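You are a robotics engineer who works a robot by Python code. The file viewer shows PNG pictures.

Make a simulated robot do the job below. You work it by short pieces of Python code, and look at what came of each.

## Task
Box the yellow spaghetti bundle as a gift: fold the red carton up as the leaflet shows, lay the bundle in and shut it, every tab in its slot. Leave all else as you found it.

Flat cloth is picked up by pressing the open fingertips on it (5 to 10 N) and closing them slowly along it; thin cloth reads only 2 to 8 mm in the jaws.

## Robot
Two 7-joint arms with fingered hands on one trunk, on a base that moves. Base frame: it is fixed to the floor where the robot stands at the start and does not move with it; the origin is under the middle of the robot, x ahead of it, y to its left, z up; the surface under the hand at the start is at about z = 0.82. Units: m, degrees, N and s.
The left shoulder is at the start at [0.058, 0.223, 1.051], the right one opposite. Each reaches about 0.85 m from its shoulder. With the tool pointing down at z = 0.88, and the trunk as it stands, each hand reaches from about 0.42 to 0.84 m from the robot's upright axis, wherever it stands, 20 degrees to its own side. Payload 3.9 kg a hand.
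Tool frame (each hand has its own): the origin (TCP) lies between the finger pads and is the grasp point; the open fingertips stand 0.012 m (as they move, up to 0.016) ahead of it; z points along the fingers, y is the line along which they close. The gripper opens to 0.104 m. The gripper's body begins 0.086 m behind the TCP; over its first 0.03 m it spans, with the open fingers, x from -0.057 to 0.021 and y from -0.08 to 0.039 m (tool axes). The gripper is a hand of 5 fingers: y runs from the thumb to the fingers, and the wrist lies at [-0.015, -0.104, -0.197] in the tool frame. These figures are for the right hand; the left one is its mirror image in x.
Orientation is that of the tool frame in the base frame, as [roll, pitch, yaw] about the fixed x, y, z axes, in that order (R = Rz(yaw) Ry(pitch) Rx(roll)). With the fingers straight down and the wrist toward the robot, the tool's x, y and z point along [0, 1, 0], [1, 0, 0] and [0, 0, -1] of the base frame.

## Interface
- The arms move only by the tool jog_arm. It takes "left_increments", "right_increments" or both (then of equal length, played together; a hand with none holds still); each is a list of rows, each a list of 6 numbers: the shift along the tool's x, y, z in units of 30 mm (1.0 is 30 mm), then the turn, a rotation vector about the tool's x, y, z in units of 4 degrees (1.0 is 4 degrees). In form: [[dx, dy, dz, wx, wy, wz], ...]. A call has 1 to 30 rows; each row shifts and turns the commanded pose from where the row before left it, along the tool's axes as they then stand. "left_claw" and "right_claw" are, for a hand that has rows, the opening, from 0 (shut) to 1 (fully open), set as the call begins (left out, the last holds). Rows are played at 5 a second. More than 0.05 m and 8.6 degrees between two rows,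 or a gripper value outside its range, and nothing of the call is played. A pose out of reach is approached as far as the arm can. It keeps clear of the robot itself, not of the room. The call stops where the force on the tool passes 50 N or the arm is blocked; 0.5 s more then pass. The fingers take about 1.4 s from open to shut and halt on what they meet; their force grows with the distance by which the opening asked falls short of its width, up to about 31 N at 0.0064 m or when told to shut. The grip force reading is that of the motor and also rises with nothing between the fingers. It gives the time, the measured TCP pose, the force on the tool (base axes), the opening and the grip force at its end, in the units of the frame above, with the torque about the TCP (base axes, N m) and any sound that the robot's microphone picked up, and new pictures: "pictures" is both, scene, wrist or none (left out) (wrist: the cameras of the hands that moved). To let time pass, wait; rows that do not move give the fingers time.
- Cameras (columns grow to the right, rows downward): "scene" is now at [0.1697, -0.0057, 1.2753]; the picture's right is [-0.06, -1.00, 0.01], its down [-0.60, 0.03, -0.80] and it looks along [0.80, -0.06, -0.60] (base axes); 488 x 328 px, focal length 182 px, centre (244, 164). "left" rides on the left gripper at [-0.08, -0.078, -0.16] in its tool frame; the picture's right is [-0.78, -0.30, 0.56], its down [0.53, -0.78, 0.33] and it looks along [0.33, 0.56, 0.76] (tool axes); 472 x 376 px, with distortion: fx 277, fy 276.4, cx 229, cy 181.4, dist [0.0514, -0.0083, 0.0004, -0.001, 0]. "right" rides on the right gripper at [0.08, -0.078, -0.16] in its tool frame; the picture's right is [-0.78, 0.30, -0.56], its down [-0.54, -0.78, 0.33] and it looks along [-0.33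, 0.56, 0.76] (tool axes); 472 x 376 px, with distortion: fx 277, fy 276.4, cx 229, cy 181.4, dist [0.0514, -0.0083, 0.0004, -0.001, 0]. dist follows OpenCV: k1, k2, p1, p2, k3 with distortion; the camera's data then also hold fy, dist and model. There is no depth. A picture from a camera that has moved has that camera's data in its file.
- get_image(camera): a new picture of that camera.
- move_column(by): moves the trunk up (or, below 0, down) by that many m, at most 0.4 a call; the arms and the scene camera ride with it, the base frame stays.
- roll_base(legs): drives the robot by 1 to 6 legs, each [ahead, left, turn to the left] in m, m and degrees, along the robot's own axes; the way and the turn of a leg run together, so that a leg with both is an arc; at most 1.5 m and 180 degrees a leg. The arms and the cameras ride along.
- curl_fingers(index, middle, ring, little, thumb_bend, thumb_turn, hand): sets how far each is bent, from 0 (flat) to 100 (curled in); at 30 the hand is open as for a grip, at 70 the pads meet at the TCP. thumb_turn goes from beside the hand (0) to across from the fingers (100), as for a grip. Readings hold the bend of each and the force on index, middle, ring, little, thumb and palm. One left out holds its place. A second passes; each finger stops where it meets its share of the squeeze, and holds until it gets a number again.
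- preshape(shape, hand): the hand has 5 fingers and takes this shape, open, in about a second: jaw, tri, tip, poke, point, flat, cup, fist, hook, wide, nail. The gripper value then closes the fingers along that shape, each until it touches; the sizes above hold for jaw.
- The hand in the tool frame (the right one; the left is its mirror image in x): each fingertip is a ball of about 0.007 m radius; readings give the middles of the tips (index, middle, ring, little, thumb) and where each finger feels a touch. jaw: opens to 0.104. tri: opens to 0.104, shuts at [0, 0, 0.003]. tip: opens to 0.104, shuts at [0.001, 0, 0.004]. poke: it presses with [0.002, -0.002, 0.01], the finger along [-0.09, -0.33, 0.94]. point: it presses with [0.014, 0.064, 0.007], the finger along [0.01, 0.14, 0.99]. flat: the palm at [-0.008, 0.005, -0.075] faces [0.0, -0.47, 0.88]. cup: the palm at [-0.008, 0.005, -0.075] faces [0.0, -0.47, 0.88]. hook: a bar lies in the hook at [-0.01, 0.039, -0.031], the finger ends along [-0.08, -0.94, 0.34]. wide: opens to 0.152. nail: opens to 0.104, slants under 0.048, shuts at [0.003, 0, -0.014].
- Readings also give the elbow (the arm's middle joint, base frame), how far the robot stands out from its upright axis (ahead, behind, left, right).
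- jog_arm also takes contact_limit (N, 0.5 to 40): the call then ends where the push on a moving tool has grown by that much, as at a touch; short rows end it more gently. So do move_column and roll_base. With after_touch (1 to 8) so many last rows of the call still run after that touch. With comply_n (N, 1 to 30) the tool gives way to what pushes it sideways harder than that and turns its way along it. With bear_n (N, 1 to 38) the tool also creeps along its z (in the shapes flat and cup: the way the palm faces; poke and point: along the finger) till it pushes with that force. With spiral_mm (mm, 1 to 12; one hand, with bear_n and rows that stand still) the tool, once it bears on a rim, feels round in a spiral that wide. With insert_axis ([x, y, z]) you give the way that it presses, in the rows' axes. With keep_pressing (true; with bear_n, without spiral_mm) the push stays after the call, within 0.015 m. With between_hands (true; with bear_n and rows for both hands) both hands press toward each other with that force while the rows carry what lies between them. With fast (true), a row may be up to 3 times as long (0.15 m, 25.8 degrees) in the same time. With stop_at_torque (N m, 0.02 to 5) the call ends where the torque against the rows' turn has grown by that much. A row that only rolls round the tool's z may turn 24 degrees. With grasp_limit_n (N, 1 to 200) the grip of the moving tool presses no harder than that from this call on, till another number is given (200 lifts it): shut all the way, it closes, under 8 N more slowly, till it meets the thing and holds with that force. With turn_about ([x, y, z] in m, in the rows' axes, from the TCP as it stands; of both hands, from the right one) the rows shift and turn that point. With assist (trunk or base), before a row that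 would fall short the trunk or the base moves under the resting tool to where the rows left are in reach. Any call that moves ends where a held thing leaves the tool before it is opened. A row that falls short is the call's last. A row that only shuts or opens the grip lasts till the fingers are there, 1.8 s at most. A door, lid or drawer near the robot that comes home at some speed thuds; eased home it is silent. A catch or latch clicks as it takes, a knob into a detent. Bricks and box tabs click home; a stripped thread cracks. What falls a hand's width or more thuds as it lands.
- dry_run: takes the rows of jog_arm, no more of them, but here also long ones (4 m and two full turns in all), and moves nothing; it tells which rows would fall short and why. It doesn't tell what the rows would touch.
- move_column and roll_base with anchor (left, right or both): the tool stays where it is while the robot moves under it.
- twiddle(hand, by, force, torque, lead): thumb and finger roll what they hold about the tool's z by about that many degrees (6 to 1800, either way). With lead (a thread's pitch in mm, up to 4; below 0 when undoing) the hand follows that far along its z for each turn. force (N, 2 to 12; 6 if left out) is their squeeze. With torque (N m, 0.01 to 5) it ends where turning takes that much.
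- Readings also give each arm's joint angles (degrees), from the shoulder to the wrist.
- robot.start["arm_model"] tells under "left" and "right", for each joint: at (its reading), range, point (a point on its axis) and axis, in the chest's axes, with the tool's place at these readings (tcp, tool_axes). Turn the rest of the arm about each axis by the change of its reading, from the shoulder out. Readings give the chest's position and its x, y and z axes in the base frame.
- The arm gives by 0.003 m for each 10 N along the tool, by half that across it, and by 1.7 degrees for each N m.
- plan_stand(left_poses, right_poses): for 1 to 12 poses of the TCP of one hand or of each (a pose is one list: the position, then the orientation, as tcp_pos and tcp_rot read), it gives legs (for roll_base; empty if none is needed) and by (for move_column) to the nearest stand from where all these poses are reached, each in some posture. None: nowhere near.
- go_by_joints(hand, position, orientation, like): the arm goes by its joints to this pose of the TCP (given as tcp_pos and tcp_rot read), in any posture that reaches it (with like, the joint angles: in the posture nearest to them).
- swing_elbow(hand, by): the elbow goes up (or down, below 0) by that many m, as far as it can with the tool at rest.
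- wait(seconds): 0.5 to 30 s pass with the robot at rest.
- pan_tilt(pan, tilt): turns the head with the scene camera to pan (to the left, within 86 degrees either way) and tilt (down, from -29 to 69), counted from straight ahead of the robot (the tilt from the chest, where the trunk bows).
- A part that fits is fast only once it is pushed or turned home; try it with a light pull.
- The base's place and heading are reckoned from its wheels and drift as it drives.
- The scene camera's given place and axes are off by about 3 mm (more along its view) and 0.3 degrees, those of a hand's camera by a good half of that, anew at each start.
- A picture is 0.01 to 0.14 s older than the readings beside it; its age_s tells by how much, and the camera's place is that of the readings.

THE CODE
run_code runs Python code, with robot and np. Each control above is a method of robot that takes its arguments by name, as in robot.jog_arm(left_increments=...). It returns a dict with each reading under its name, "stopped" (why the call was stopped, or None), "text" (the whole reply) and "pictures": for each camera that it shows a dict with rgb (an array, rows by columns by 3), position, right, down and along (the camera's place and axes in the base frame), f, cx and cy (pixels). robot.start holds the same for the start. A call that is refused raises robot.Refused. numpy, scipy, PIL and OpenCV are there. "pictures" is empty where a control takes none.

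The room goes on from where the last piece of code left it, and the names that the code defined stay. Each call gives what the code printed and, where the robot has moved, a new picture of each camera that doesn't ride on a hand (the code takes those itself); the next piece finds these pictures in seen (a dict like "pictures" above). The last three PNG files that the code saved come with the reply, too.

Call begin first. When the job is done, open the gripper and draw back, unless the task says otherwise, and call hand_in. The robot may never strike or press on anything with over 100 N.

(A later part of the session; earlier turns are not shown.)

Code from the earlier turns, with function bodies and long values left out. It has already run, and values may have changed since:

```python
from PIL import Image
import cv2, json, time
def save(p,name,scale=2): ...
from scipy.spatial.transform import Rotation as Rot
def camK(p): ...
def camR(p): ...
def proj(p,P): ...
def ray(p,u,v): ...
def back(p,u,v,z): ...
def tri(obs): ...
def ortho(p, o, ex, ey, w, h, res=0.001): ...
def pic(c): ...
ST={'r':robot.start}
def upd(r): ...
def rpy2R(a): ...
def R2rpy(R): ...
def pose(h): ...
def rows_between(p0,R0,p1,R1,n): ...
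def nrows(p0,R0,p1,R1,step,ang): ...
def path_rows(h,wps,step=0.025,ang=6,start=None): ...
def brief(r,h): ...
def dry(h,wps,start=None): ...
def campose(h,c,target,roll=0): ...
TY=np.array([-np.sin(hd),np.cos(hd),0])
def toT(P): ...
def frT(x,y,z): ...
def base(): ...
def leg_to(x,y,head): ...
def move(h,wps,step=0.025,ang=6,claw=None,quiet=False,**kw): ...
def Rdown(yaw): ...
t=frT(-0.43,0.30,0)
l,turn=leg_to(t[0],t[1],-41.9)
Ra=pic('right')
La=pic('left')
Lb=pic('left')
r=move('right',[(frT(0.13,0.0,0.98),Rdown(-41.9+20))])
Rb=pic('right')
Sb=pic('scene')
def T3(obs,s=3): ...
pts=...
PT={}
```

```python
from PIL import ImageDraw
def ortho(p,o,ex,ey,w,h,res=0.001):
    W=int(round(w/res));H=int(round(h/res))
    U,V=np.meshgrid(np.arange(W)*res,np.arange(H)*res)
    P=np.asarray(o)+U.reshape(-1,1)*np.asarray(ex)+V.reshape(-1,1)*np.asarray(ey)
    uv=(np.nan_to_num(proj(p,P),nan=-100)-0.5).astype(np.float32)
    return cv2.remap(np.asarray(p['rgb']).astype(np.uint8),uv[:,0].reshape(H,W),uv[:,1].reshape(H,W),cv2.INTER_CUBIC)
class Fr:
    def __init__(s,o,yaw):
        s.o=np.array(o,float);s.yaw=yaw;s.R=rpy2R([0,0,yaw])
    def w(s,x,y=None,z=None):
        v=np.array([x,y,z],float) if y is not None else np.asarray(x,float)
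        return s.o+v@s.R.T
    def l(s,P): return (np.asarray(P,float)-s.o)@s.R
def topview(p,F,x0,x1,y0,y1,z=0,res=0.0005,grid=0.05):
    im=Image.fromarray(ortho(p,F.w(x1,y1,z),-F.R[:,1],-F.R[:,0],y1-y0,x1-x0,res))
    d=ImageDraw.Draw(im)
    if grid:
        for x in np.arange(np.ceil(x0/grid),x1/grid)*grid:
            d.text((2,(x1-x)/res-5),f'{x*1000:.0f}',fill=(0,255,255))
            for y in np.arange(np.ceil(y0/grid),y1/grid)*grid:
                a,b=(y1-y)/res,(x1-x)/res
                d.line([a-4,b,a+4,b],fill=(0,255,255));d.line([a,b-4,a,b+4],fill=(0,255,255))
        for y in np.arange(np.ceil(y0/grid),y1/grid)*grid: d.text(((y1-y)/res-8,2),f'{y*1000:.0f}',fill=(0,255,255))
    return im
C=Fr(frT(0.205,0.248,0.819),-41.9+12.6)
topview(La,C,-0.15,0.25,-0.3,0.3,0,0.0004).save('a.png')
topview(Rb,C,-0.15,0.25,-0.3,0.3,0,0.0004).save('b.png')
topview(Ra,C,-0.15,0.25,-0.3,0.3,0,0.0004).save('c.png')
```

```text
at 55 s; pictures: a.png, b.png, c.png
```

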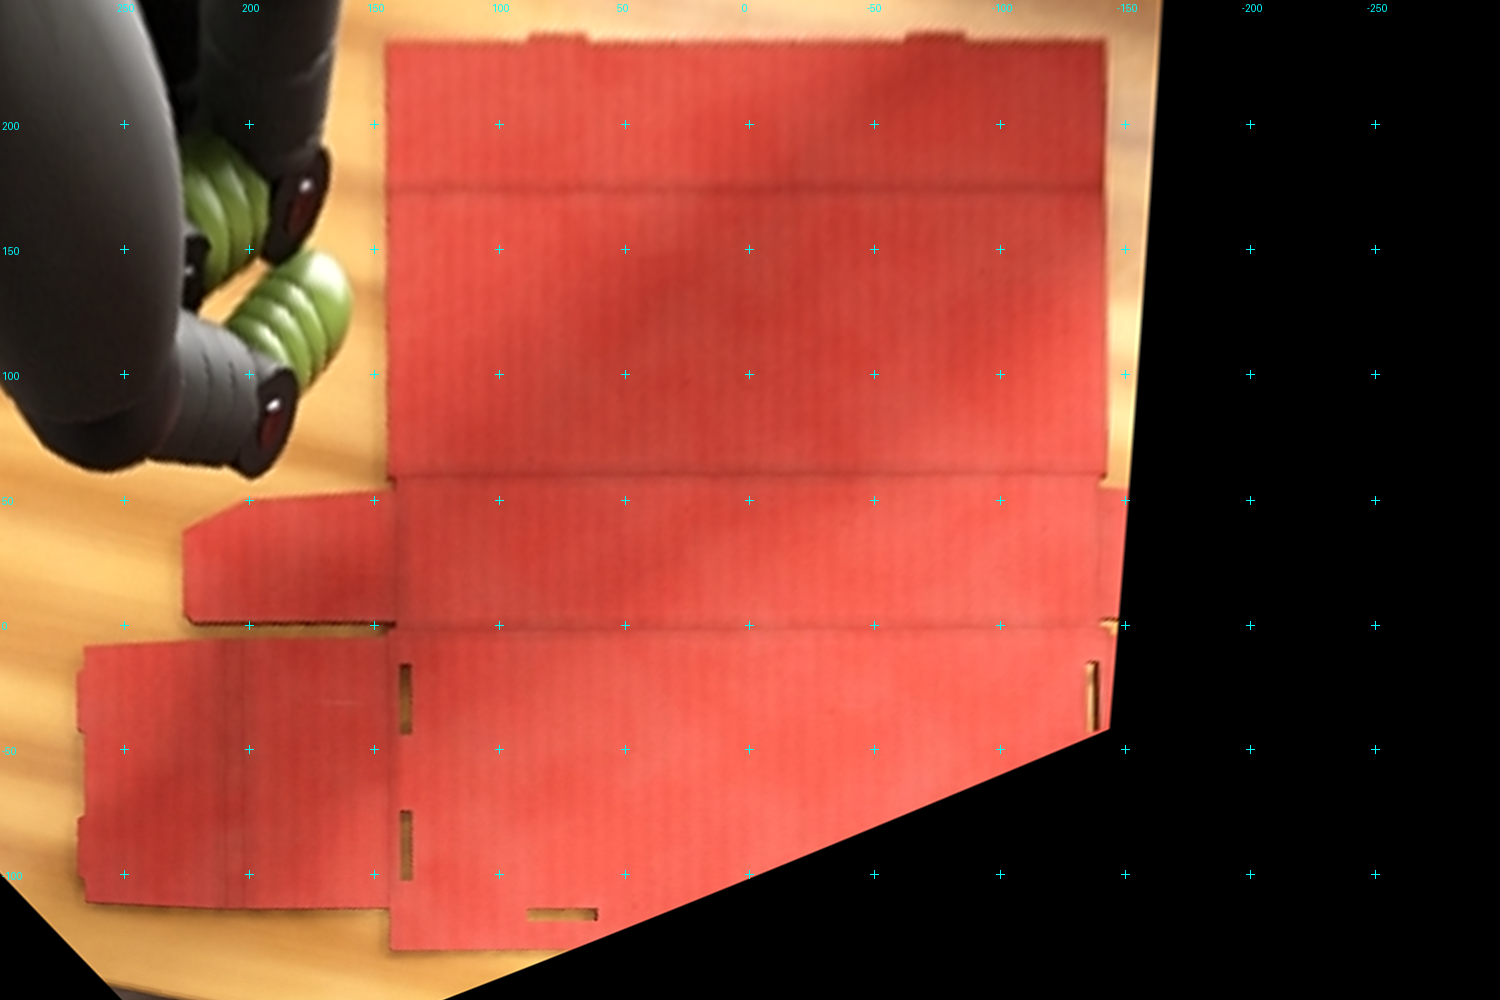

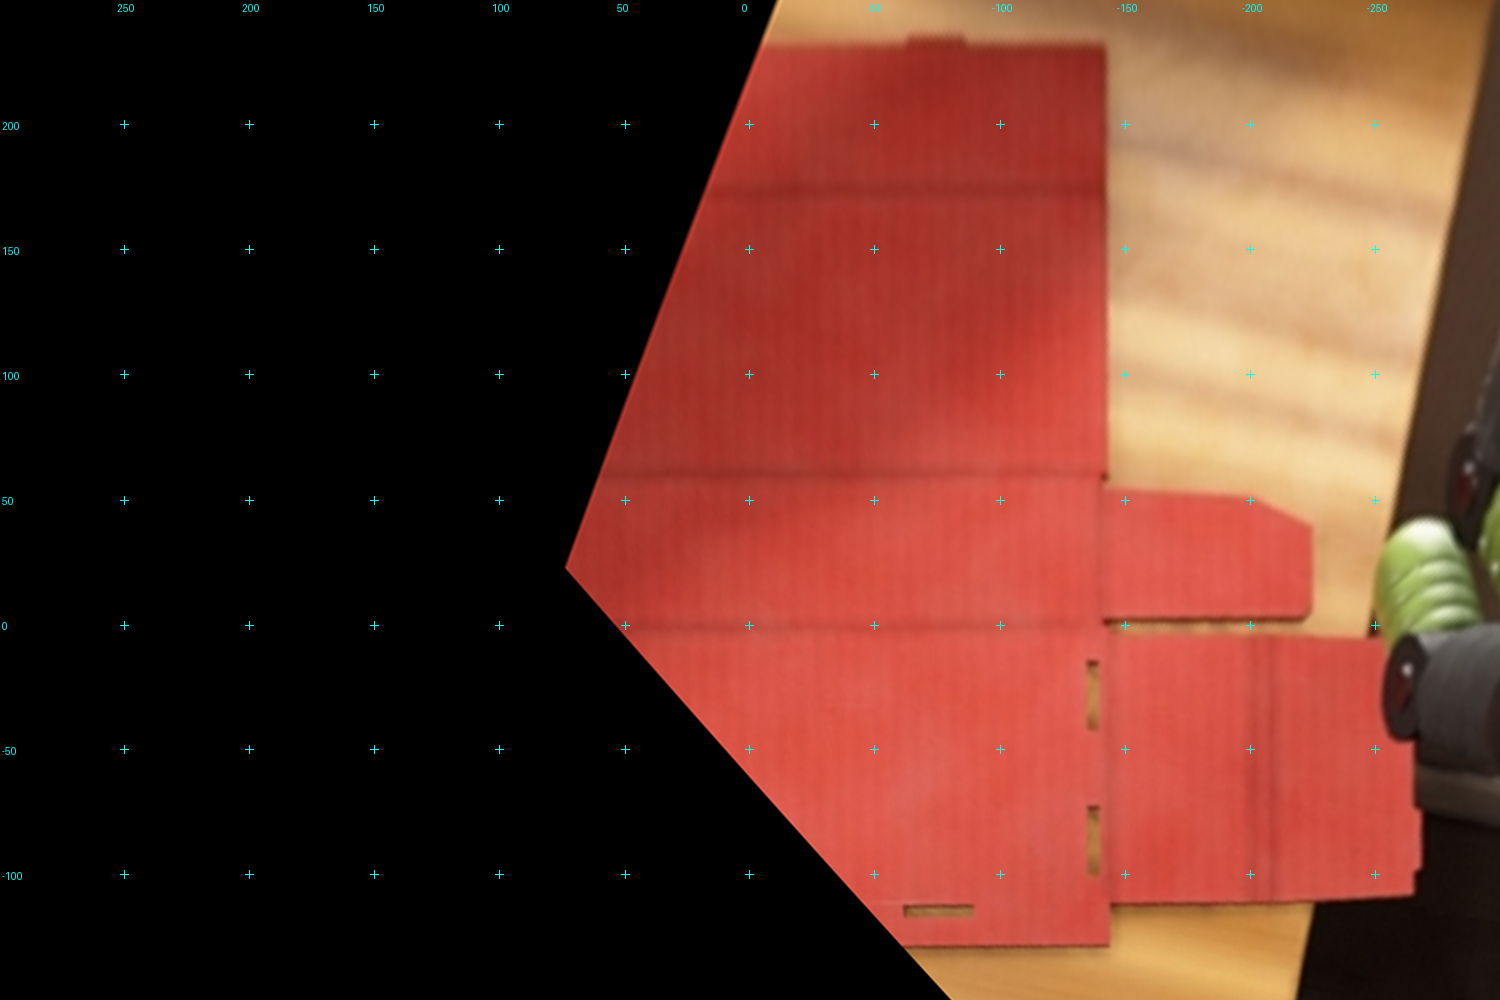

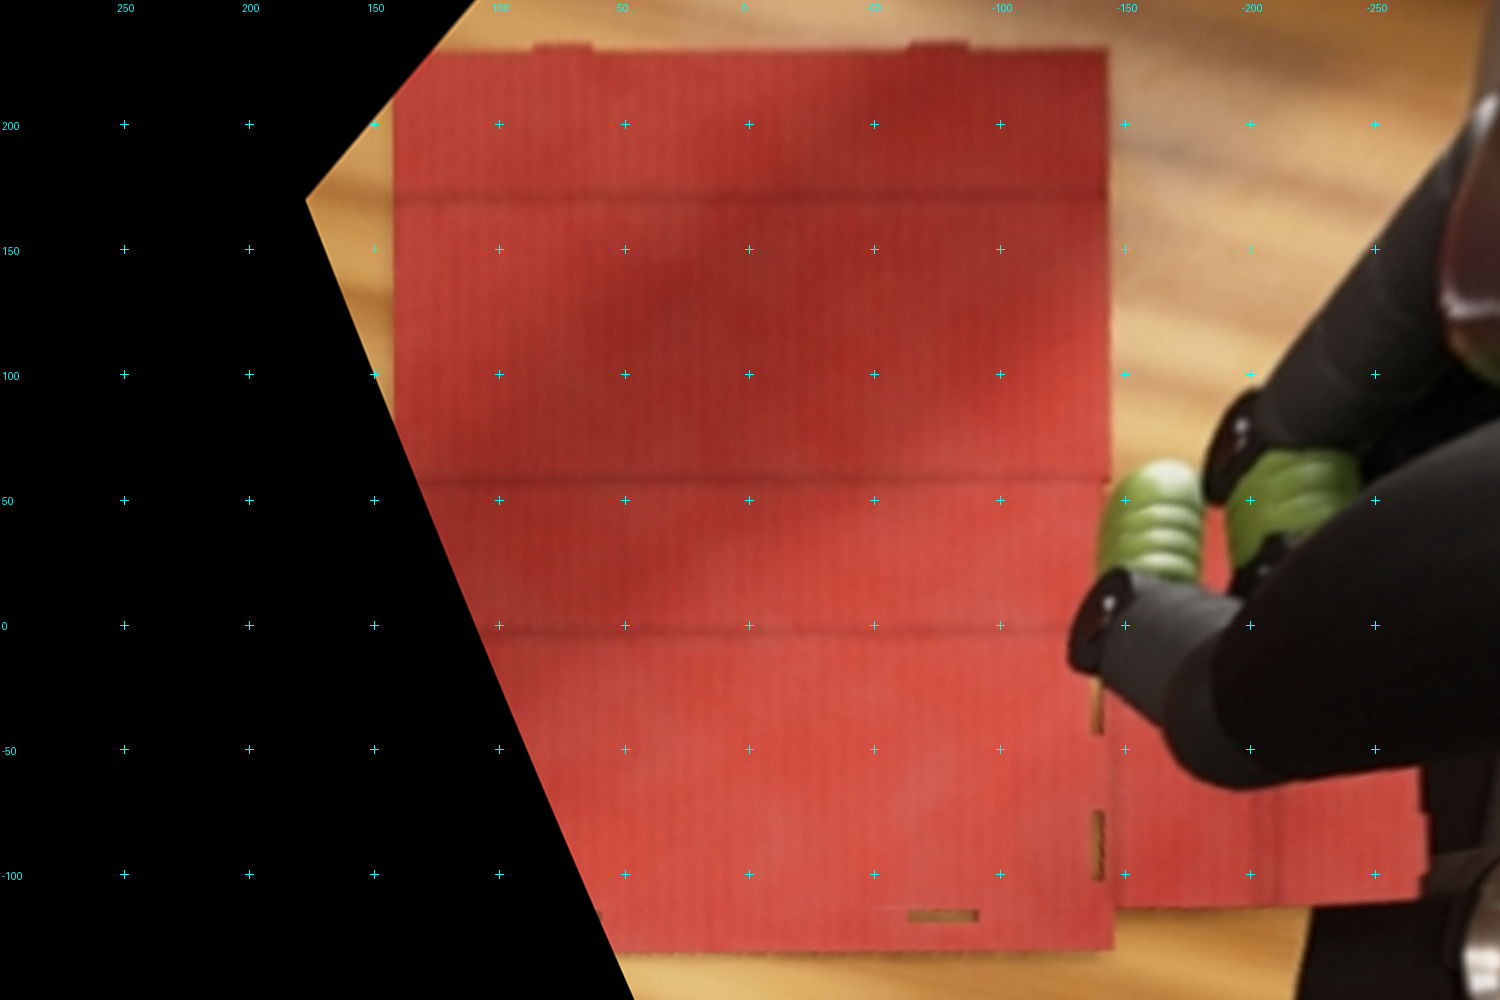

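```python
FT={};TT={}
r=upd(robot.curl_fingers(thumb_bend=0,thumb_turn=0,hand='right'))
for b in (100,90,80,70,60,50,40,30,20,10,0):
    r=upd(robot.curl_fingers(index=b,middle=b,ring=b,little=b,hand='right'))
    FT[b]=np.array(r['right_fingertips'])[:4];print(b,r['right_bend'],(FT[b]*1000).round(0).tolist())
for tt in (0,50,100):
    for b in (0,30,50,70,100):
        r=upd(robot.curl_fingers(thumb_bend=b,thumb_turn=tt,hand='right'))
        TT[tt,b]=np.array(r['right_fingertips'])[4];print(tt,b,r['right_bend'][4:],(TT[tt,b]*1000).round(0).tolist())
for s in ('poke','point','flat','hook','tip','nail','tri','jaw'):
    r=upd(robot.preshape(shape=s,hand='right'));print(s,r['right_bend'],(np.array(r['right_fingertips'])*1000).round(0).tolist())
```

```text
100 [100.0, 100.0, 100.0, 100.0, 3.0, 6.0] [[5.0, -7.0, -58.0], [-10.0, -6.0, -57.0], [-25.0, -10.0, -61.0], [-36.0, -10.0, -67.0]]
90 [92.0, 90.0, 90.0, 90.0, 6.0, 0.0] [[5.0, -15.0, -43.0], [-10.0, -14.0, -38.0], [-24.0, -17.0, -44.0], [-35.0, -15.0, -49.0]]
80 [83.0, 80.0, 80.0, 81.0, 6.0, 0.0] [[6.0, -14.0, -20.0], [-11.0, -10.0, -17.0], [-24.0, -12.0, -20.0], [-37.0, -12.0, -30.0]]
70 [73.0, 70.0, 70.0, 70.0, 5.0, 0.0] [[6.0, -1.0, -1.0], [-11.0, 7.0, 4.0], [-27.0, 8.0, -0.0], [-41.0, 10.0, -12.0]]
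60 [60.0, 60.0, 60.0, 60.0, 5.0, 0.0] [[7.0, 20.0, 4.0], [-12.0, 20.0, 4.0], [-27.0, 21.0, -1.0], [-44.0, 22.0, -13.0]]
50 [50.0, 50.0, 50.0, 50.0, 5.0, 0.0] [[6.0, 32.0, 3.0], [-11.0, 33.0, 4.0], [-27.0, 34.0, -0.0], [-44.0, 35.0, -12.0]]
40 [40.0, 40.0, 40.0, 41.0, 5.0, 0.0] [[6.0, 46.0, 4.0], [-10.0, 45.0, 4.0], [-27.0, 46.0, -0.0], [-44.0, 45.0, -14.0]]
30 [31.0, 30.0, 30.0, 29.0, 5.0, 0.0] [[6.0, 57.0, 3.0], [-11.0, 60.0, 4.0], [-29.0, 59.0, -0.0], [-46.0, 58.0, -19.0]]
20 [20.0, 20.0, 20.0, 23.0, 4.0, 0.0] [[8.0, 72.0, -4.0], [-11.0, 76.0, 0.0], [-29.0, 74.0, -4.0], [-48.0, 61.0, -21.0]]
10 [11.0, 10.0, 10.0, 10.0, 4.0, 0.0] [[8.0, 84.0, -11.0], [-11.0, 92.0, -7.0], [-32.0, 87.0, -12.0], [-50.0, 70.0, -30.0]]
0 [0.0, 0.0, 0.0, 0.0, 4.0, 0.0] [[12.0, 97.0, -24.0], [-11.0, 106.0, -19.0], [-33.0, 98.0, -25.0], [-54.0, 76.0, -36.0]]
0 0 [4.0, 0.0] [107.0, -45.0, -89.0]
0 30 [34.0, 2.0] [108.0, -29.0, -79.0]
0 50 [40.0, 9.0] [101.0, -4.0, -74.0]
0 70 [33.0, 11.0] [94.0, 13.0, -63.0]
0 100 [100.0, 22.0] [45.0, 42.0, -51.0]
50 0 [4.0, 38.0] [81.0, -69.0, -38.0]
50 30 [31.0, 51.0] [72.0, -55.0, -21.0]
50 50 [32.0, 52.0] [70.0, -48.0, -19.0]
50 70 [33.0, 48.0] [64.0, -19.0, -9.0]
50 100 [100.0, 26.0] [33.0, 38.0, -39.0]
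100 0 [24.0, 49.0] [70.0, -67.0, -25.0]
100 30 [30.0, 98.0] [1.0, -60.0, 2.0]
100 50 [32.0, 100.0] [-2.0, -48.0, 4.0]
100 70 [20.0, 100.0] [-1.0, -15.0, 5.0]
100 100 [80.0, 82.0] [5.0, 19.0, -6.0]
poke [70.0, 90.0, 92.0, 91.0, 100.0, 96.0] [[1.0, 4.0, 4.0], [-8.0, -3.0, -43.0], [-25.0, -6.0, -51.0], [-38.0, -9.0, -54.0], [10.0, 1.0, -39.0]]
point [27.0, 96.0, 98.0, 96.0, 100.0, 59.0] [[13.0, 64.0, -0.0], [-10.0, -9.0, -53.0], [-25.0, -10.0, -59.0], [-37.0, -10.0, -61.0], [19.0, 33.0, -28.0]]
flat [2.0, 5.0, 4.0, 14.0, 33.0, 18.0] [[11.0, 94.0, -21.0], [-10.0, 100.0, -13.0], [-34.0, 93.0, -19.0], [-52.0, 68.0, -28.0], [43.0, 56.0, -47.0]]
hook [58.0, 50.0, 54.0, 62.0, 74.0, 13.0] [[8.0, 34.0, -16.0], [-10.0, 39.0, -9.0], [-28.0, 34.0, -14.0], [-46.0, 25.0, -28.0], [48.0, 50.0, -43.0]]
tip [31.0, 91.0, 93.0, 93.0, 32.0, 94.0] [[-0.0, 58.0, 2.0], [-10.0, -3.0, -44.0], [-25.0, -7.0, -53.0], [-37.0, -7.0, -56.0], [5.0, -54.0, 3.0]]
nail [31.0, 93.0, 95.0, 96.0, 30.0, 97.0] [[-0.0, 58.0, 2.0], [-9.0, -4.0, -47.0], [-26.0, -8.0, -55.0], [-37.0, -8.0, -60.0], [-0.0, -60.0, 2.0]]
tri [31.0, 34.0, 95.0, 96.0, 30.0, 97.0] [[8.0, 57.0, 3.0], [-9.0, 52.0, 4.0], [-26.0, -8.0, -55.0], [-36.0, -8.0, -62.0], [-0.0, -60.0, 2.0]]
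jaw [32.0, 30.0, 37.0, 41.0, 30.0, 97.0] [[6.0, 54.0, 4.0], [-11.0, 58.0, 4.0], [-27.0, 50.0, 2.0], [-44.0, 48.0, -14.0], [-0.0, -60.0, 2.0]]
at 96 s; pictures: scene
```

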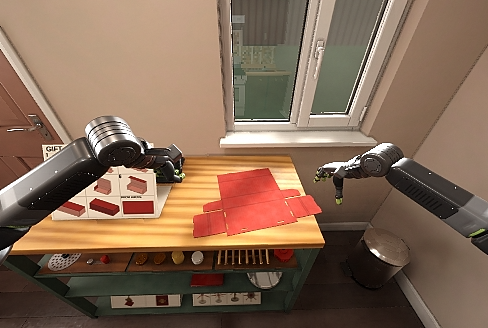

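```python
r=move('right',[(frT(0.15,0.08,1.0),Rdown(-41.9))])
for roll in (-30,0,30,60):
    p,R=campose('left',frT(0.06,0.40,1.12),frT(0.20,0.10,0.96),roll)
    print(roll,toT(p),R2rpy(R),'wrist',toT(p+R@[0.015,-0.104,-0.197]));print(dry('left',[(p,R)]).split('\n')[0])
```

```text
right t=97.1 pos=[0.4819, -0.2993, 1.001] rot=[-179.9, -0.2, 48.1] F=[0.0, -0.3, -0.6] gap=0.1027 ff=[0.1, 0.0, 0.0, 0.0, 0.0, 0.0] stop=None
-30 [0.1088 0.2461 1.0104] [146.0073  65.6836  -6.9278] wrist [0.0799 0.4655 1.0401]
every row is in reach
0 [0.1233 0.256  1.0045] [144.0872  38.7552 -21.7891] wrist [0.1235 0.4688 1.072 ]
every row is in reach
30 [0.1404 0.2625 1.0072] [149.4179  12.2238 -32.7317] wrist [0.149  0.4561 1.1181]
every row is in reach
60 [0.1555 0.2639 1.0178] [159.6603 -12.7387 -46.0799] wrist [0.1495 0.4308 1.166 ]
every row is in reach
at 97 s; pictures: scene
```

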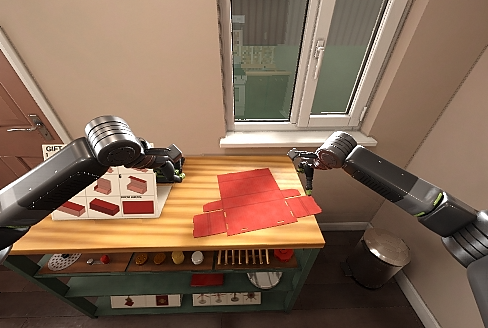

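```python
p,R=campose('left',frT(0.08,0.39,1.06),frT(0.22,0.10,0.96),0)
r=move('left',[(p,R)]);print(toT(r['left_elbow']))
def toolview(p,h,plane='yz',off=0,res=0.0005):
    P,R=pose(h);F=Fr([0,0,0],0)
    F.o=P;F.R=R
    im=Image.fromarray(ortho(p,P+R@[off,0.13,-0.26],-R[:,1],R[:,2],0.30,0.30,res));d=ImageDraw.Draw(im)
    for y in np.arange(-0.15,0.13,0.05):
        for z in np.arange(-0.25,0.04,0.05):
            a,b=(0.13-y)/res,(z+0.26)/res;d.line([a-3,b,a+3,b],fill=(0,255,255));d.line([a,b-3,a,b+3],fill=(0,255,255))
    return np.array(im)
ims=[]
for s in ('jaw','point','poke','nail'):
    upd(robot.preshape(shape=s,hand='right'));upd(robot.wait(seconds=0.7))
    if s=='nail': upd(robot.jog_arm(right_increments=[[0]*6]*3,right_claw=0.3))
    q=pic('left');ims.append(toolview(q,'right',off=0.005))
    print(s,ST['r']['right_bend'],(np.array(ST['r']['right_fingertips'])*1000).round(0).tolist())
save(q,'l.png',2)
Image.fromarray(np.vstack([np.hstack(ims[:2]),np.hstack(ims[2:])])).save('m.png')
```

```text
left t=100.8 pos=[0.5865, -0.1865, 0.97] rot=[133.7, 37.3, -27.3] F=[0.5, -0.3, 0.7] gap=0.0001 ff=[0.1, 0.0, 0.0, 0.0, 0.1, 0.1] stop=None
[-0.1473  0.5445  1.0217]
jaw [32.0, 30.0, 30.0, 31.0, 33.0, 97.0] [[6.0, 54.0, 4.0], [-11.0, 58.0, 4.0], [-27.0, 60.0, 0.0], [-43.0, 56.0, -19.0], [-0.0, -60.0, 2.0]]
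point [29.0, 100.0, 100.0, 100.0, 99.0, 87.0] [[14.0, 63.0, -0.0], [-10.0, -7.0, -57.0], [-25.0, -10.0, -63.0], [-36.0, -10.0, -68.0], [18.0, 31.0, -27.0]]
poke [71.0, 93.0, 95.0, 96.0, 100.0, 100.0] [[1.0, -0.0, 3.0], [-9.0, -4.0, -47.0], [-25.0, -7.0, -55.0], [-36.0, -9.0, -62.0], [6.0, -4.0, -41.0]]
nail [70.0, 93.0, 95.0, 96.0, 50.0, 100.0] [[2.0, 24.0, -14.0], [-9.0, -4.0, -47.0], [-25.0, -8.0, -56.0], [-36.0, -8.0, -63.0], [0.0, -23.0, -16.0]]
at 111 s; pictures: scene, l.png, m.png
```

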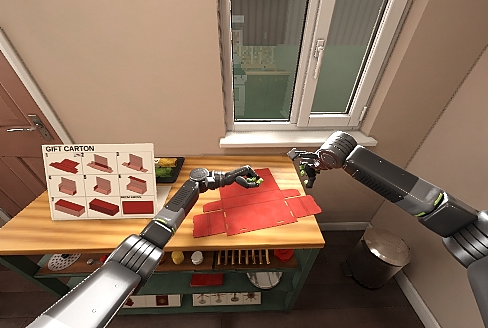

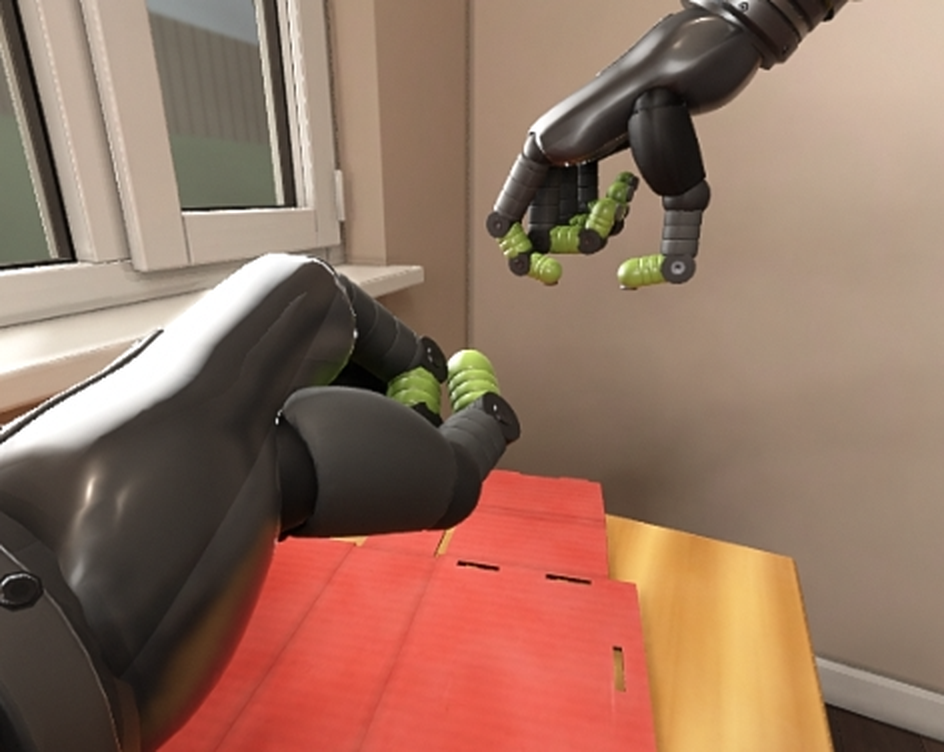

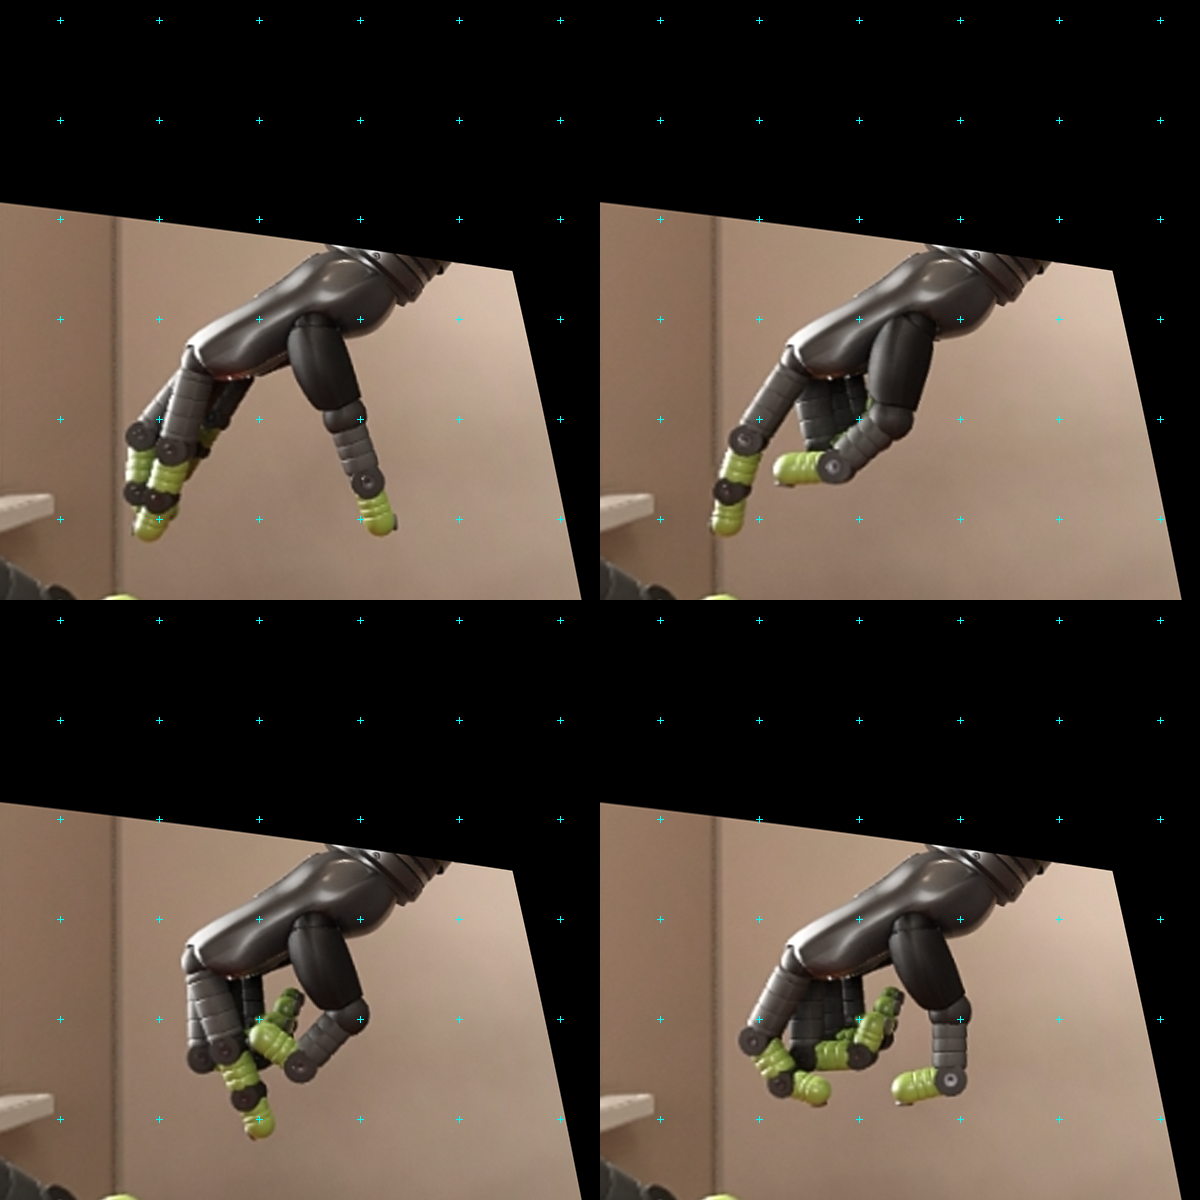

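```python
from scipy.optimize import minimize, least_squares
def Hm(R=np.eye(3),t=(0,0,0)):
    M=np.eye(4);M[:3,:3]=R;M[:3,3]=t;return M
def rx(a): return rpy2R([a,0,0])
def ry(a): return rpy2R([0,a,0])
def rz(a): return rpy2R([0,0,a])
G=dict(H=61.,D=114.,Fl=58.,Ys=143.5,Ye=141.,Ho=58.5,Sp=7.5,Hi=56.)
def panels(m):
    # returns dict name -> (Nx3 world polygon, 4x4 frame); mm inside
    B=Hm(rz(m['yaw']),np.array([m['x'],m['y'],m['z']])*1000)@Hm(rpy2R([m.get('roll',0),m.get('pitch',0),0]));out={}
    def add(n,M,pl):
        P=np.array([[a,b,0,1] for a,b in pl],float)@M.T;out[n]=(P[:,:3]/1000,M)
    Ys,Ye=G['Ys'],G['Ye']
    add('base',B,[(0,Ys),(-128,Ys),(-128,-Ys),(0,-Ys)])
    K=B@Hm(ry(-m['b']));add('back',K,[(0,Ye),(G['H'],Ye),(G['H'],-Ye),(0,-Ye)])
    L=K@Hm(ry(-m['l']),(G['H'],0,0));add('lid',L,[(0,Ys),(G['D'],Ys),(G['D'],-Ys),(0,-Ys)])
    F=L@Hm(ry(-m['f']),(G['D'],0,0));h=G['Fl']
    add('flap',F,[(0,Ys),(h,Ys),(h,87),(h+3,87),(h+3,64),(h,64),(h,-64),(h+3,-64),(h+3,-87),(h,-87),(h,-Ys),(0,-Ys)])
    for s,n in ((1,'L'),(-1,'R')):
        E=K@Hm(rx(s*m['e'+n]),(0,s*Ye,0));add('ear'+n,E,[(a,s*b) for a,b in [(3.5,0),(3.5,82),(6.5,85),(40,85),(52,61),(55.5,0)]])
        S=B@Hm(rx(s*m['s'+n]),(0,s*Ys,0));add('out'+n,S,[(a,s*b) for a,b in [(-4,0),(-4,G['Ho']),(-111.5,G['Ho']),(-111.5,0)]])
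        P=S@Hm(rx(s*m['p'+n]),(0,s*G['Ho'],0));add('sp'+n,P,[(a,s*b) for a,b in [(-4,0),(-4,G['Sp']),(-111.5,G['Sp']),(-111.5,0)]])
        I=P@Hm(rx(s*m['q'+n]),(0,s*G['Sp'],0));h=G['Hi']
        add('in'+n,I,[(a,s*b) for a,b in [(-4,0),(-6.5,h),(-17,h),(-17,h+3),(-41,h+3),(-41,h),(-75,h),(-75,h+3),(-99,h+3),(-99,h),(-109,h),(-111.5,0)]])
        for k,pl in enumerate([[(-15,135),(-42,135),(-42,140),(-15,140)],[(-73,135),(-101,135),(-101,140),(-73,140)],[(-112,61),(-117,61),(-117,89),(-112,89)]]):
            add(f'slot{n}{k}',B,[(a,s*b) for a,b in pl])
    return out
def dens(P,n=5):
    Q=np.roll(P,-1,0);t=np.linspace(0,1,n,endpoint=False)[None,:,None]
    return (P[:,None]*(1-t)+Q[:,None]*t).reshape(-1,3)
def overlay(p,m,name,s=2.5,crop=None,extra=None):
    im=Image.fromarray(np.asarray(p['rgb']).astype(np.uint8));W,H=im.size
    c=crop or (0,0,W,H)
    im=im.crop(c).resize((int((c[2]-c[0])*s),int((c[3]-c[1])*s)),Image.LANCZOS);d=ImageDraw.Draw(im)
    if m is not None:
      for n,(P,M) in panels(m).items():
        uv=(proj(p,dens(P,8))-c[:2])*s;uv=np.vstack([uv,uv[:1]])
        for a,b in zip(uv[:-1],uv[1:]):
            if np.isfinite(a).all() and np.isfinite(b).all(): d.line([*a,*b],fill=(0,255,255),width=1)
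    if extra is not None:
        for a in (proj(p,extra)-c[:2])*s:
            if np.isfinite(a).all(): d.ellipse([a[0]-3,a[1]-3,a[0]+3,a[1]+3],outline=(0,0,255),width=2)
    if name: im.save(name)
    return im
def masks(p):
    a=np.asarray(p['rgb']).astype(float);R,Gr,B=a[...,0],a[...,1],a[...,2]
    red=np.clip(((R-Gr)/(R+8)-0.30)/0.25,0,1)*np.clip((0.30-(Gr-B)/(R+8))/0.15,0,1)
    sat=(a.max(2)-a.min(2))/(a.max(2)+8)
    bad=((sat<0.2)|(Gr>R*0.98)|(a.max(2)<60))
    bad=cv2.dilate(bad.astype(np.uint8),np.ones((3,3)))>0
    return red,~bad
def render(p,m,ss=3):
    H,W=np.asarray(p['rgb']).shape[:2];im=np.zeros((H*ss,W*ss),np.uint8)
    pn=panels(m)
    for n in sorted(pn,key=lambda n:(0 if n=='base' else 1 if n.startswith('slot') else 2)):
        uv=proj(p,dens(pn[n][0],6));uv=uv[np.isfinite(uv).all(1)]
        if len(uv)>2: cv2.fillPoly(im,[np.round(np.clip(uv*ss-0.5,-2e4,2e4)*16).astype(np.int32)],0 if n.startswith('slot') else 255,cv2.LINE_8,4)
    return cv2.resize(im,(W,H),interpolation=cv2.INTER_AREA)/255.
def fit(ps,m,keys,blurs=(4,1.5,0.7),verbose=True):
    m=dict(m);mk=[masks(p) for p in ps]
    sc={k:(0.001 if k in 'x y z'.split() else 0.3 if k in('yaw','b','roll','pitch') else 1.0) for k in keys}
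    for bl in blurs:
        def res(v):
            mm=dict(m)
            for k,x in zip(keys,v): mm[k]=m[k]+x*sc[k]
            return np.concatenate([cv2.GaussianBlur((render(p,mm)-red)*ok,(0,0),bl)[::2,::2].ravel() for p,(red,ok) in zip(ps,mk)])
        v=np.zeros(len(keys));r0=res(v)
        for it in range(8):
            J=np.stack([(res(v+e)-res(v-e))/2 for e in np.eye(len(keys))],1)
            w=1/np.sqrt(1+(r0/0.3)**2);Jw=J*w[:,None]
            dv=-np.linalg.solve(Jw.T@Jw+1e-3*np.eye(len(keys)),Jw.T@(r0*w));dv=np.clip(dv,-15,15)
            cost=lambda r:np.log1p((r/0.3)**2).sum()
            best=min(((cost(res(v+a*dv)),a) for a in (0.5,1,2)))
            if best[0]>=cost(r0): break
            v=v+best[1]*dv;r0=res(v)
            if np.abs(dv).max()<0.1: break
        for k,x in zip(keys,v): m[k]=float(m[k]+x*sc[k])
    if verbose: print('fit',{k:round(m[k],4) for k in keys},'T',toT([m['x'],m['y'],m['z']]),'yawT',round(m['yaw']+41.9,2),'cost',round((r0**2).sum(),1))
    return m
M=dict(x=C.o[0],y=C.o[1],z=0.819,yaw=C.yaw,b=0,l=0,f=0,eL=0,eR=0,sL=0,sR=0,pL=0,pR=0,qL=0,qR=0)
t0=time.time();M=fit([La,Lb,Ra,Rb],M,['x','y','z','yaw']);print(time.time()-t0)
for q in (La,Ra,Sb): fit([q],M,['x','y','yaw'])
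overlay(Lb,M,'a.png',2)
Image.fromarray((np.hstack([masks(Rb)[0],masks(Rb)[1]])*255).astype(np.uint8)).save('b.png')
```

```text
fit {'x': 0.6344, 'y': -0.211, 'z': 0.8191, 'yaw': -29.1388} T [0.2036 0.2484 0.8191] yawT 12.76 cost 1112.8
3.1588845252990723
fit {'x': 0.635, 'y': -0.2109, 'yaw': -28.9994} T [0.2039 0.2489 0.8191] yawT 12.9 cost 185.4
fit {'x': 0.6325, 'y': -0.2119, 'yaw': -29.0709} T [0.2027 0.2465 0.8191] yawT 12.83 cost 46.1
fit {'x': 0.6379, 'y': -0.2137, 'yaw': -28.9668} T [0.208  0.2488 0.8191] yawT 12.93 cost 297.0
at 111 s; pictures: a.png, b.png
```

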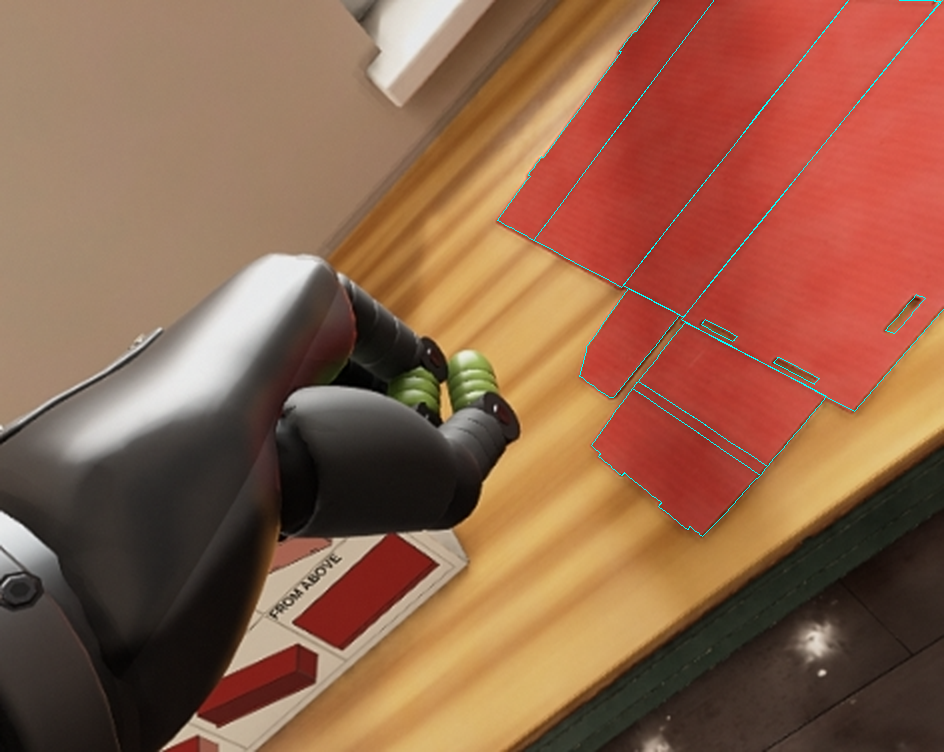

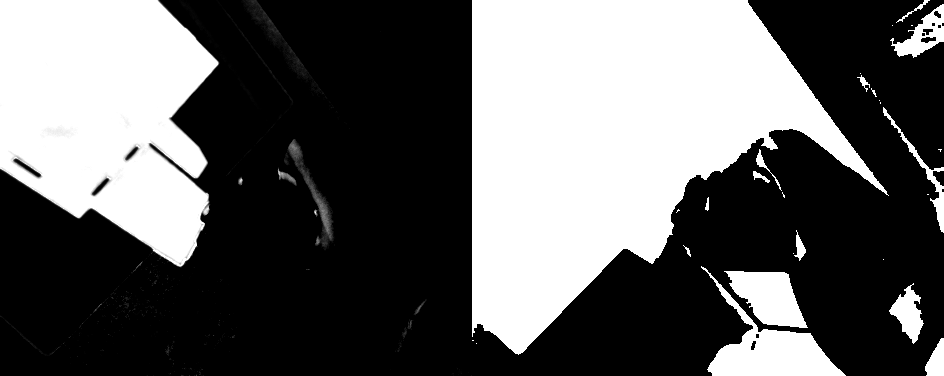

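```python
r=move('left',[(frT(0.08,0.40,1.0),Rdown(-41.9-25))])
t=frT(-0.42,0.16,0)
l,turn=leg_to(t[0],t[1],-41.9)
r=upd(robot.roll_base(legs=[[l[0],l[1],0]]));print(r['stopped'],base(),toT([*base()[:2],0]))
upd(robot.preshape(shape='point',hand='right'))
upd(robot.preshape(shape='jaw',hand='left'))
r=move('right',[(frT(0.13,-0.02,0.99),Rdown(-41.9+20))])
r=move('left',[(frT(0.13,0.32,0.98),Rdown(-41.9-25))])
upd(robot.pan_tilt(pan=0,tilt=42))
a,b=pic('left'),pic('right')
M=fit([a,b],M,['x','y','z','yaw'])
for q in (a,b): fit([q],M,['x','y','yaw'])
overlay(a,M,'a.png',2);overlay(b,M,'b.png',2)
```

```text
left t=113.9 pos=[0.6442, -0.0168, 0.9986] rot=[179.5, 0.2, 23.0] F=[-0.4, -0.1, 0.3] gap=0.0001 ff=[0.1, 0.0, 0.0, 0.1, 0.0, 0.2] stop=None
None [  0.108    0.1401 -41.8   ] [-0.4228  0.1582  0.    ]
right t=119.7 pos=[0.4005, -0.3618, 0.99] rot=[-179.9, 0.2, 68.2] F=[-0.8, 0.6, -0.3] gap=0.0959 ff=[0.0, 0.1, 0.0, 0.0, 0.0, 0.1] stop=None
left t=121.0 pos=[0.6276, -0.1109, 0.9807] rot=[179.9, -0.2, 22.9] F=[0.6, -0.2, 0.8] gap=0.0975 ff=[0.0, 0.0, 0.0, 0.0, 0.0, 0.0] stop=None
fit {'x': 0.6328, 'y': -0.2111, 'z': 0.819, 'yaw': -29.0072} T [0.2024 0.2474 0.819 ] yawT 12.89 cost 385.3
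fit {'x': 0.6329, 'y': -0.2104, 'yaw': -29.0792} T [0.202  0.2479 0.819 ] yawT 12.82 cost 334.1
fit {'x': 0.6329, 'y': -0.2122, 'yaw': -29.0246} T [0.2032 0.2466 0.819 ] yawT 12.88 cost 20.1
at 122 s; pictures: scene, a.png, b.png
```

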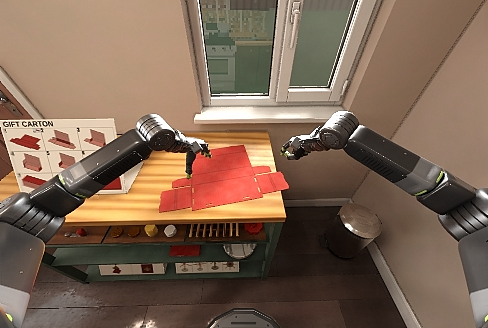

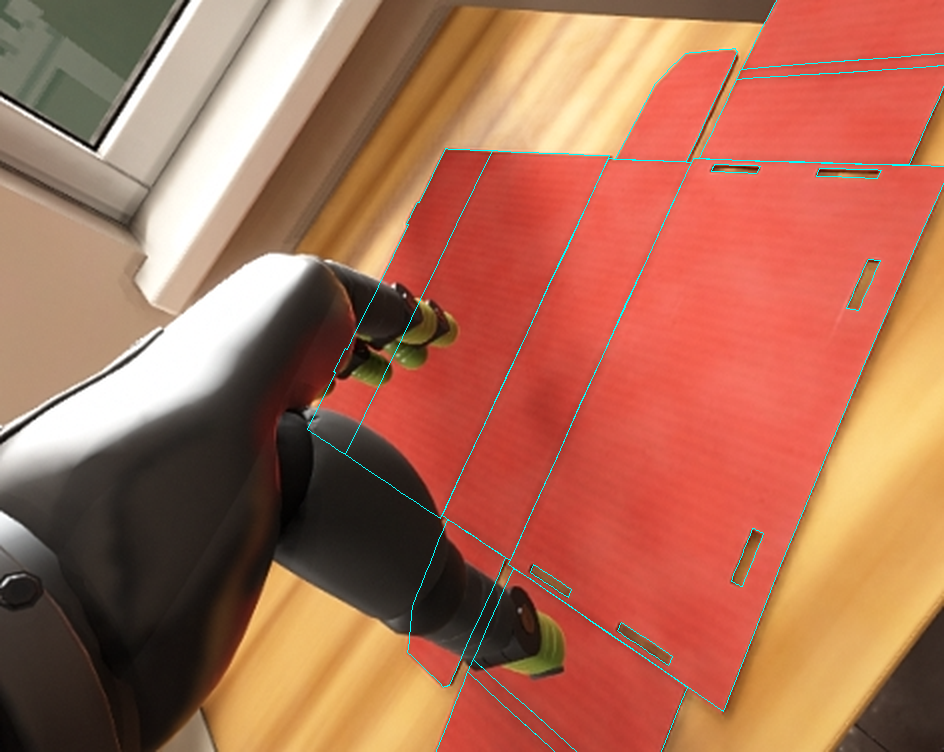

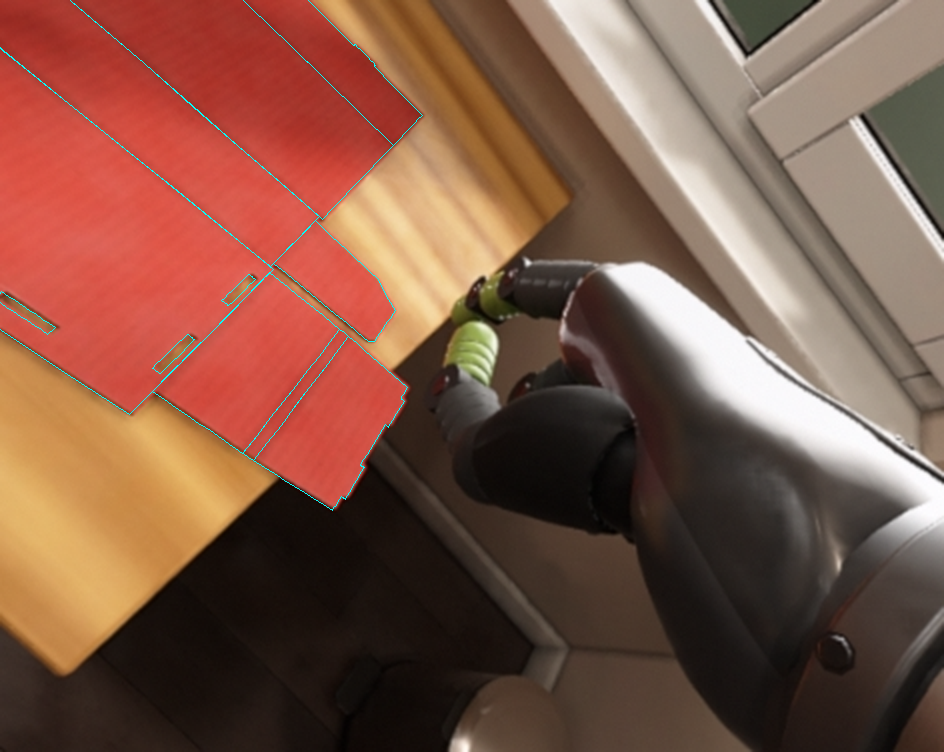

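```python
def CF(m=None):
    m=m or M;return Fr([m['x'],m['y'],m['z']],m['yaw'])
def tips(h):
    P,R=pose(h);return P+np.array(ST['r'][h+'_fingertips'])@R.T
C=CF()
print('table corners',toT(back(b,64/2,673/2,0.817)),toT(back(b,573/2,197/2,0.817)))
Rd=Rdown(C.yaw-35)
r=move('left',[(C.w(-0.05,0.03,0.05),Rd),(C.w(-0.05,0.03,0.022),Rd)])
r=move('left',[(C.w(-0.05,0.03,0.003),Rd)],step=0.002,contact_limit=4)
print(r['text']);print(C.l(tips('left'))*1000)
```

```text
table corners [0.0213 0.0003 0.817 ] [0.5861 0.0132 0.817 ]
left t=127.0 pos=[0.6031, -0.1592, 0.8416] rot=[-179.9, 0.5, 26.0] F=[0.4, -0.7, 0.2] gap=0.0975 ff=[0.1, 0.1, 0.1, 0.1, 0.1, 0.0] stop=None
left t=129.0 pos=[0.6056, -0.1607, 0.8358] rot=[179.6, -0.3, 26.1] F=[-0.2, 1.1, 2.7] gap=0.098 ff=[0.1, 2.5, 0.0, 0.0, 0.0, 0.0] stop=stopped in row 7 (left hand): the force on the tool changed by as much as was asked; the commanded pose now lies on the row's line, as far along as the tool got
t: 129.0
left_tcp_pos: [0.6056, -0.1607, 0.8358]
left_tcp_rot: [179.6, -0.3, 26.1]
left_force: [-0.2, 1.1, 2.7]
left_torque: [-0.12, -0.07, 0.0]
left_finger_gap: 0.098
left_gripper_force: 0.1
left_shape: jaw
left_bend: [30.0, 30.0, 30.0, 31.0, 35.0, 97.0]
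left_finger forces: [0.1, 2.5, 0.0, 0.0, 0.0, 0.0]
left_fingertips: [[-0.0059, 0.0587, 0.0026], [0.0111, 0.0593, 0.0034], [0.0285, 0.0598, 0.0005], [0.0433, 0.0565, -0.018], [-0.0001, -0.0589, 0.0011]]
left_touch: [-, [0.0083, 0.061, 0.0124], -, -, -]
left_joint angles: [55.2, 29.8, -66.6, 83.5, 40.8, -56.5, 30.8]
left_elbow: [0.547, 0.2438, 1.0448]
right_tcp_pos: [0.4008, -0.3615, 0.9891]
right_tcp_rot: [-179.9, 0.1, 68.2]
right_force: [0.2, -0.6, 0.3]
right_torque: [0.01, -0.01, -0.01]
right_finger_gap: 0.0959
right_gripper_force: 0.1
right_shape: point
right_bend: [29.0, 100.0, 100.0, 100.0, 98.0, 87.0]
right_finger forces: [0.0, 0.0, 0.1, 0.0, 0.1, 0.1]
right_fingertips: [[0.0142, 0.0634, 0.0003], [-0.0091, -0.0066, -0.0571], [-0.0245, -0.0094, -0.064], [-0.0361, -0.0093, -0.0666], [0.0175, 0.0296, -0.0265]]
right_joint angles: [70.3, 44.6, -64.8, 98.3, 58.5, -69.6, 30.4]
right_elbow: [0.0015, -0.3521, 1.1304]
left joints allow a turn about the tool's z of: [90.0, -120.0]
trunk travel left (down, up): [-0.323, 0.068]
robot x, y, heading: [0.108, 0.1401, -41.8]
stands out: [0.648, 0.353, 0.448, 0.518]
chest position: [0.0923, 0.1558, 1.2086]
chest axes: [[0.744, -0.6679, -0.0198], [0.6681, 0.7441, 0.0004], [0.0145, -0.0135, 0.9998]]
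head pan, tilt: [0.0, 42.0]
stopped in row 7 (left hand): the force on the tool changed by as much as was asked; the commanded pose now lies on the row's line, as far along as the tool got
[[ -3.4569  -7.5924  14.6108]
 [  6.7668   6.0082  13.9041]
 [ 17.105   19.993   16.8985]
 [ 22.7031  34.0144  35.4523]
 [-96.6057  64.4386  15.3202]]
at 129 s; pictures: scene
```

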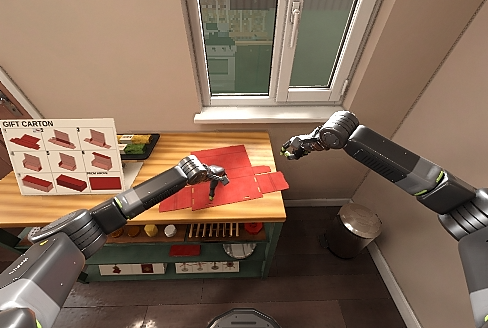

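```python
def shift(h,d,n=None,rot=None,about=None,**kw):
    # relative move in world axes (from the commanded pose); rot: world rotation vector in degrees
    P,R=pose(h);d=np.asarray(d,float)
    R1=R if rot is None else Rot.from_rotvec(np.radians(rot)).as_matrix()@R
    n=n or nrows(P,R,P+d,R1,0.01,3)
    rows=rows_between(P,R,P+d,R1,n)+[[0.]*6]*kw.pop('hold',0)
    r=upd(robot.jog_arm(**{h+'_increments':rows},**kw));print(brief(r,h));return r
r=shift('left',[0,0,-0.002],hold=3)
r=shift('left',[0,0,-0.001],hold=3)
r=shift('left',-0.03*TY,n=6,hold=2)
a,b=pic('left'),pic('right')
M2=dict(M);M2['x']-=0.03*TY[0];M2['y']-=0.03*TY[1]
M2=fit([a,b],M2,['x','y','yaw'])
overlay(b,M2,'b.png',2)
```

```text
left t=132.0 pos=[0.6045, -0.1605, 0.8335] rot=[179.5, -0.3, 26.0] F=[0.4, -1.1, 3.0] gap=0.0979 ff=[0.0, 3.2, 0.1, 0.1, 0.0, 0.0] stop=None
left t=133.1 pos=[0.6044, -0.1607, 0.8331] rot=[179.3, -0.3, 26.0] F=[-0.2, 1.7, 5.1] gap=0.0972 ff=[0.0, 5.1, 0.0, 0.0, 0.0, 0.1] stop=None
left t=134.8 pos=[0.5863, -0.1828, 0.8339] rot=[179.0, -0.4, 26.4] F=[2.8, 2.4, 5.2] gap=0.0975 ff=[0.0, 5.9, 0.0, 0.1, 0.0, 0.0] stop=None
fit {'x': 0.6339, 'y': -0.2131, 'yaw': -29.034} T [0.2046 0.2466 0.819 ] yawT 12.87 cost 561.8
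at 135 s; pictures: scene, b.png
```

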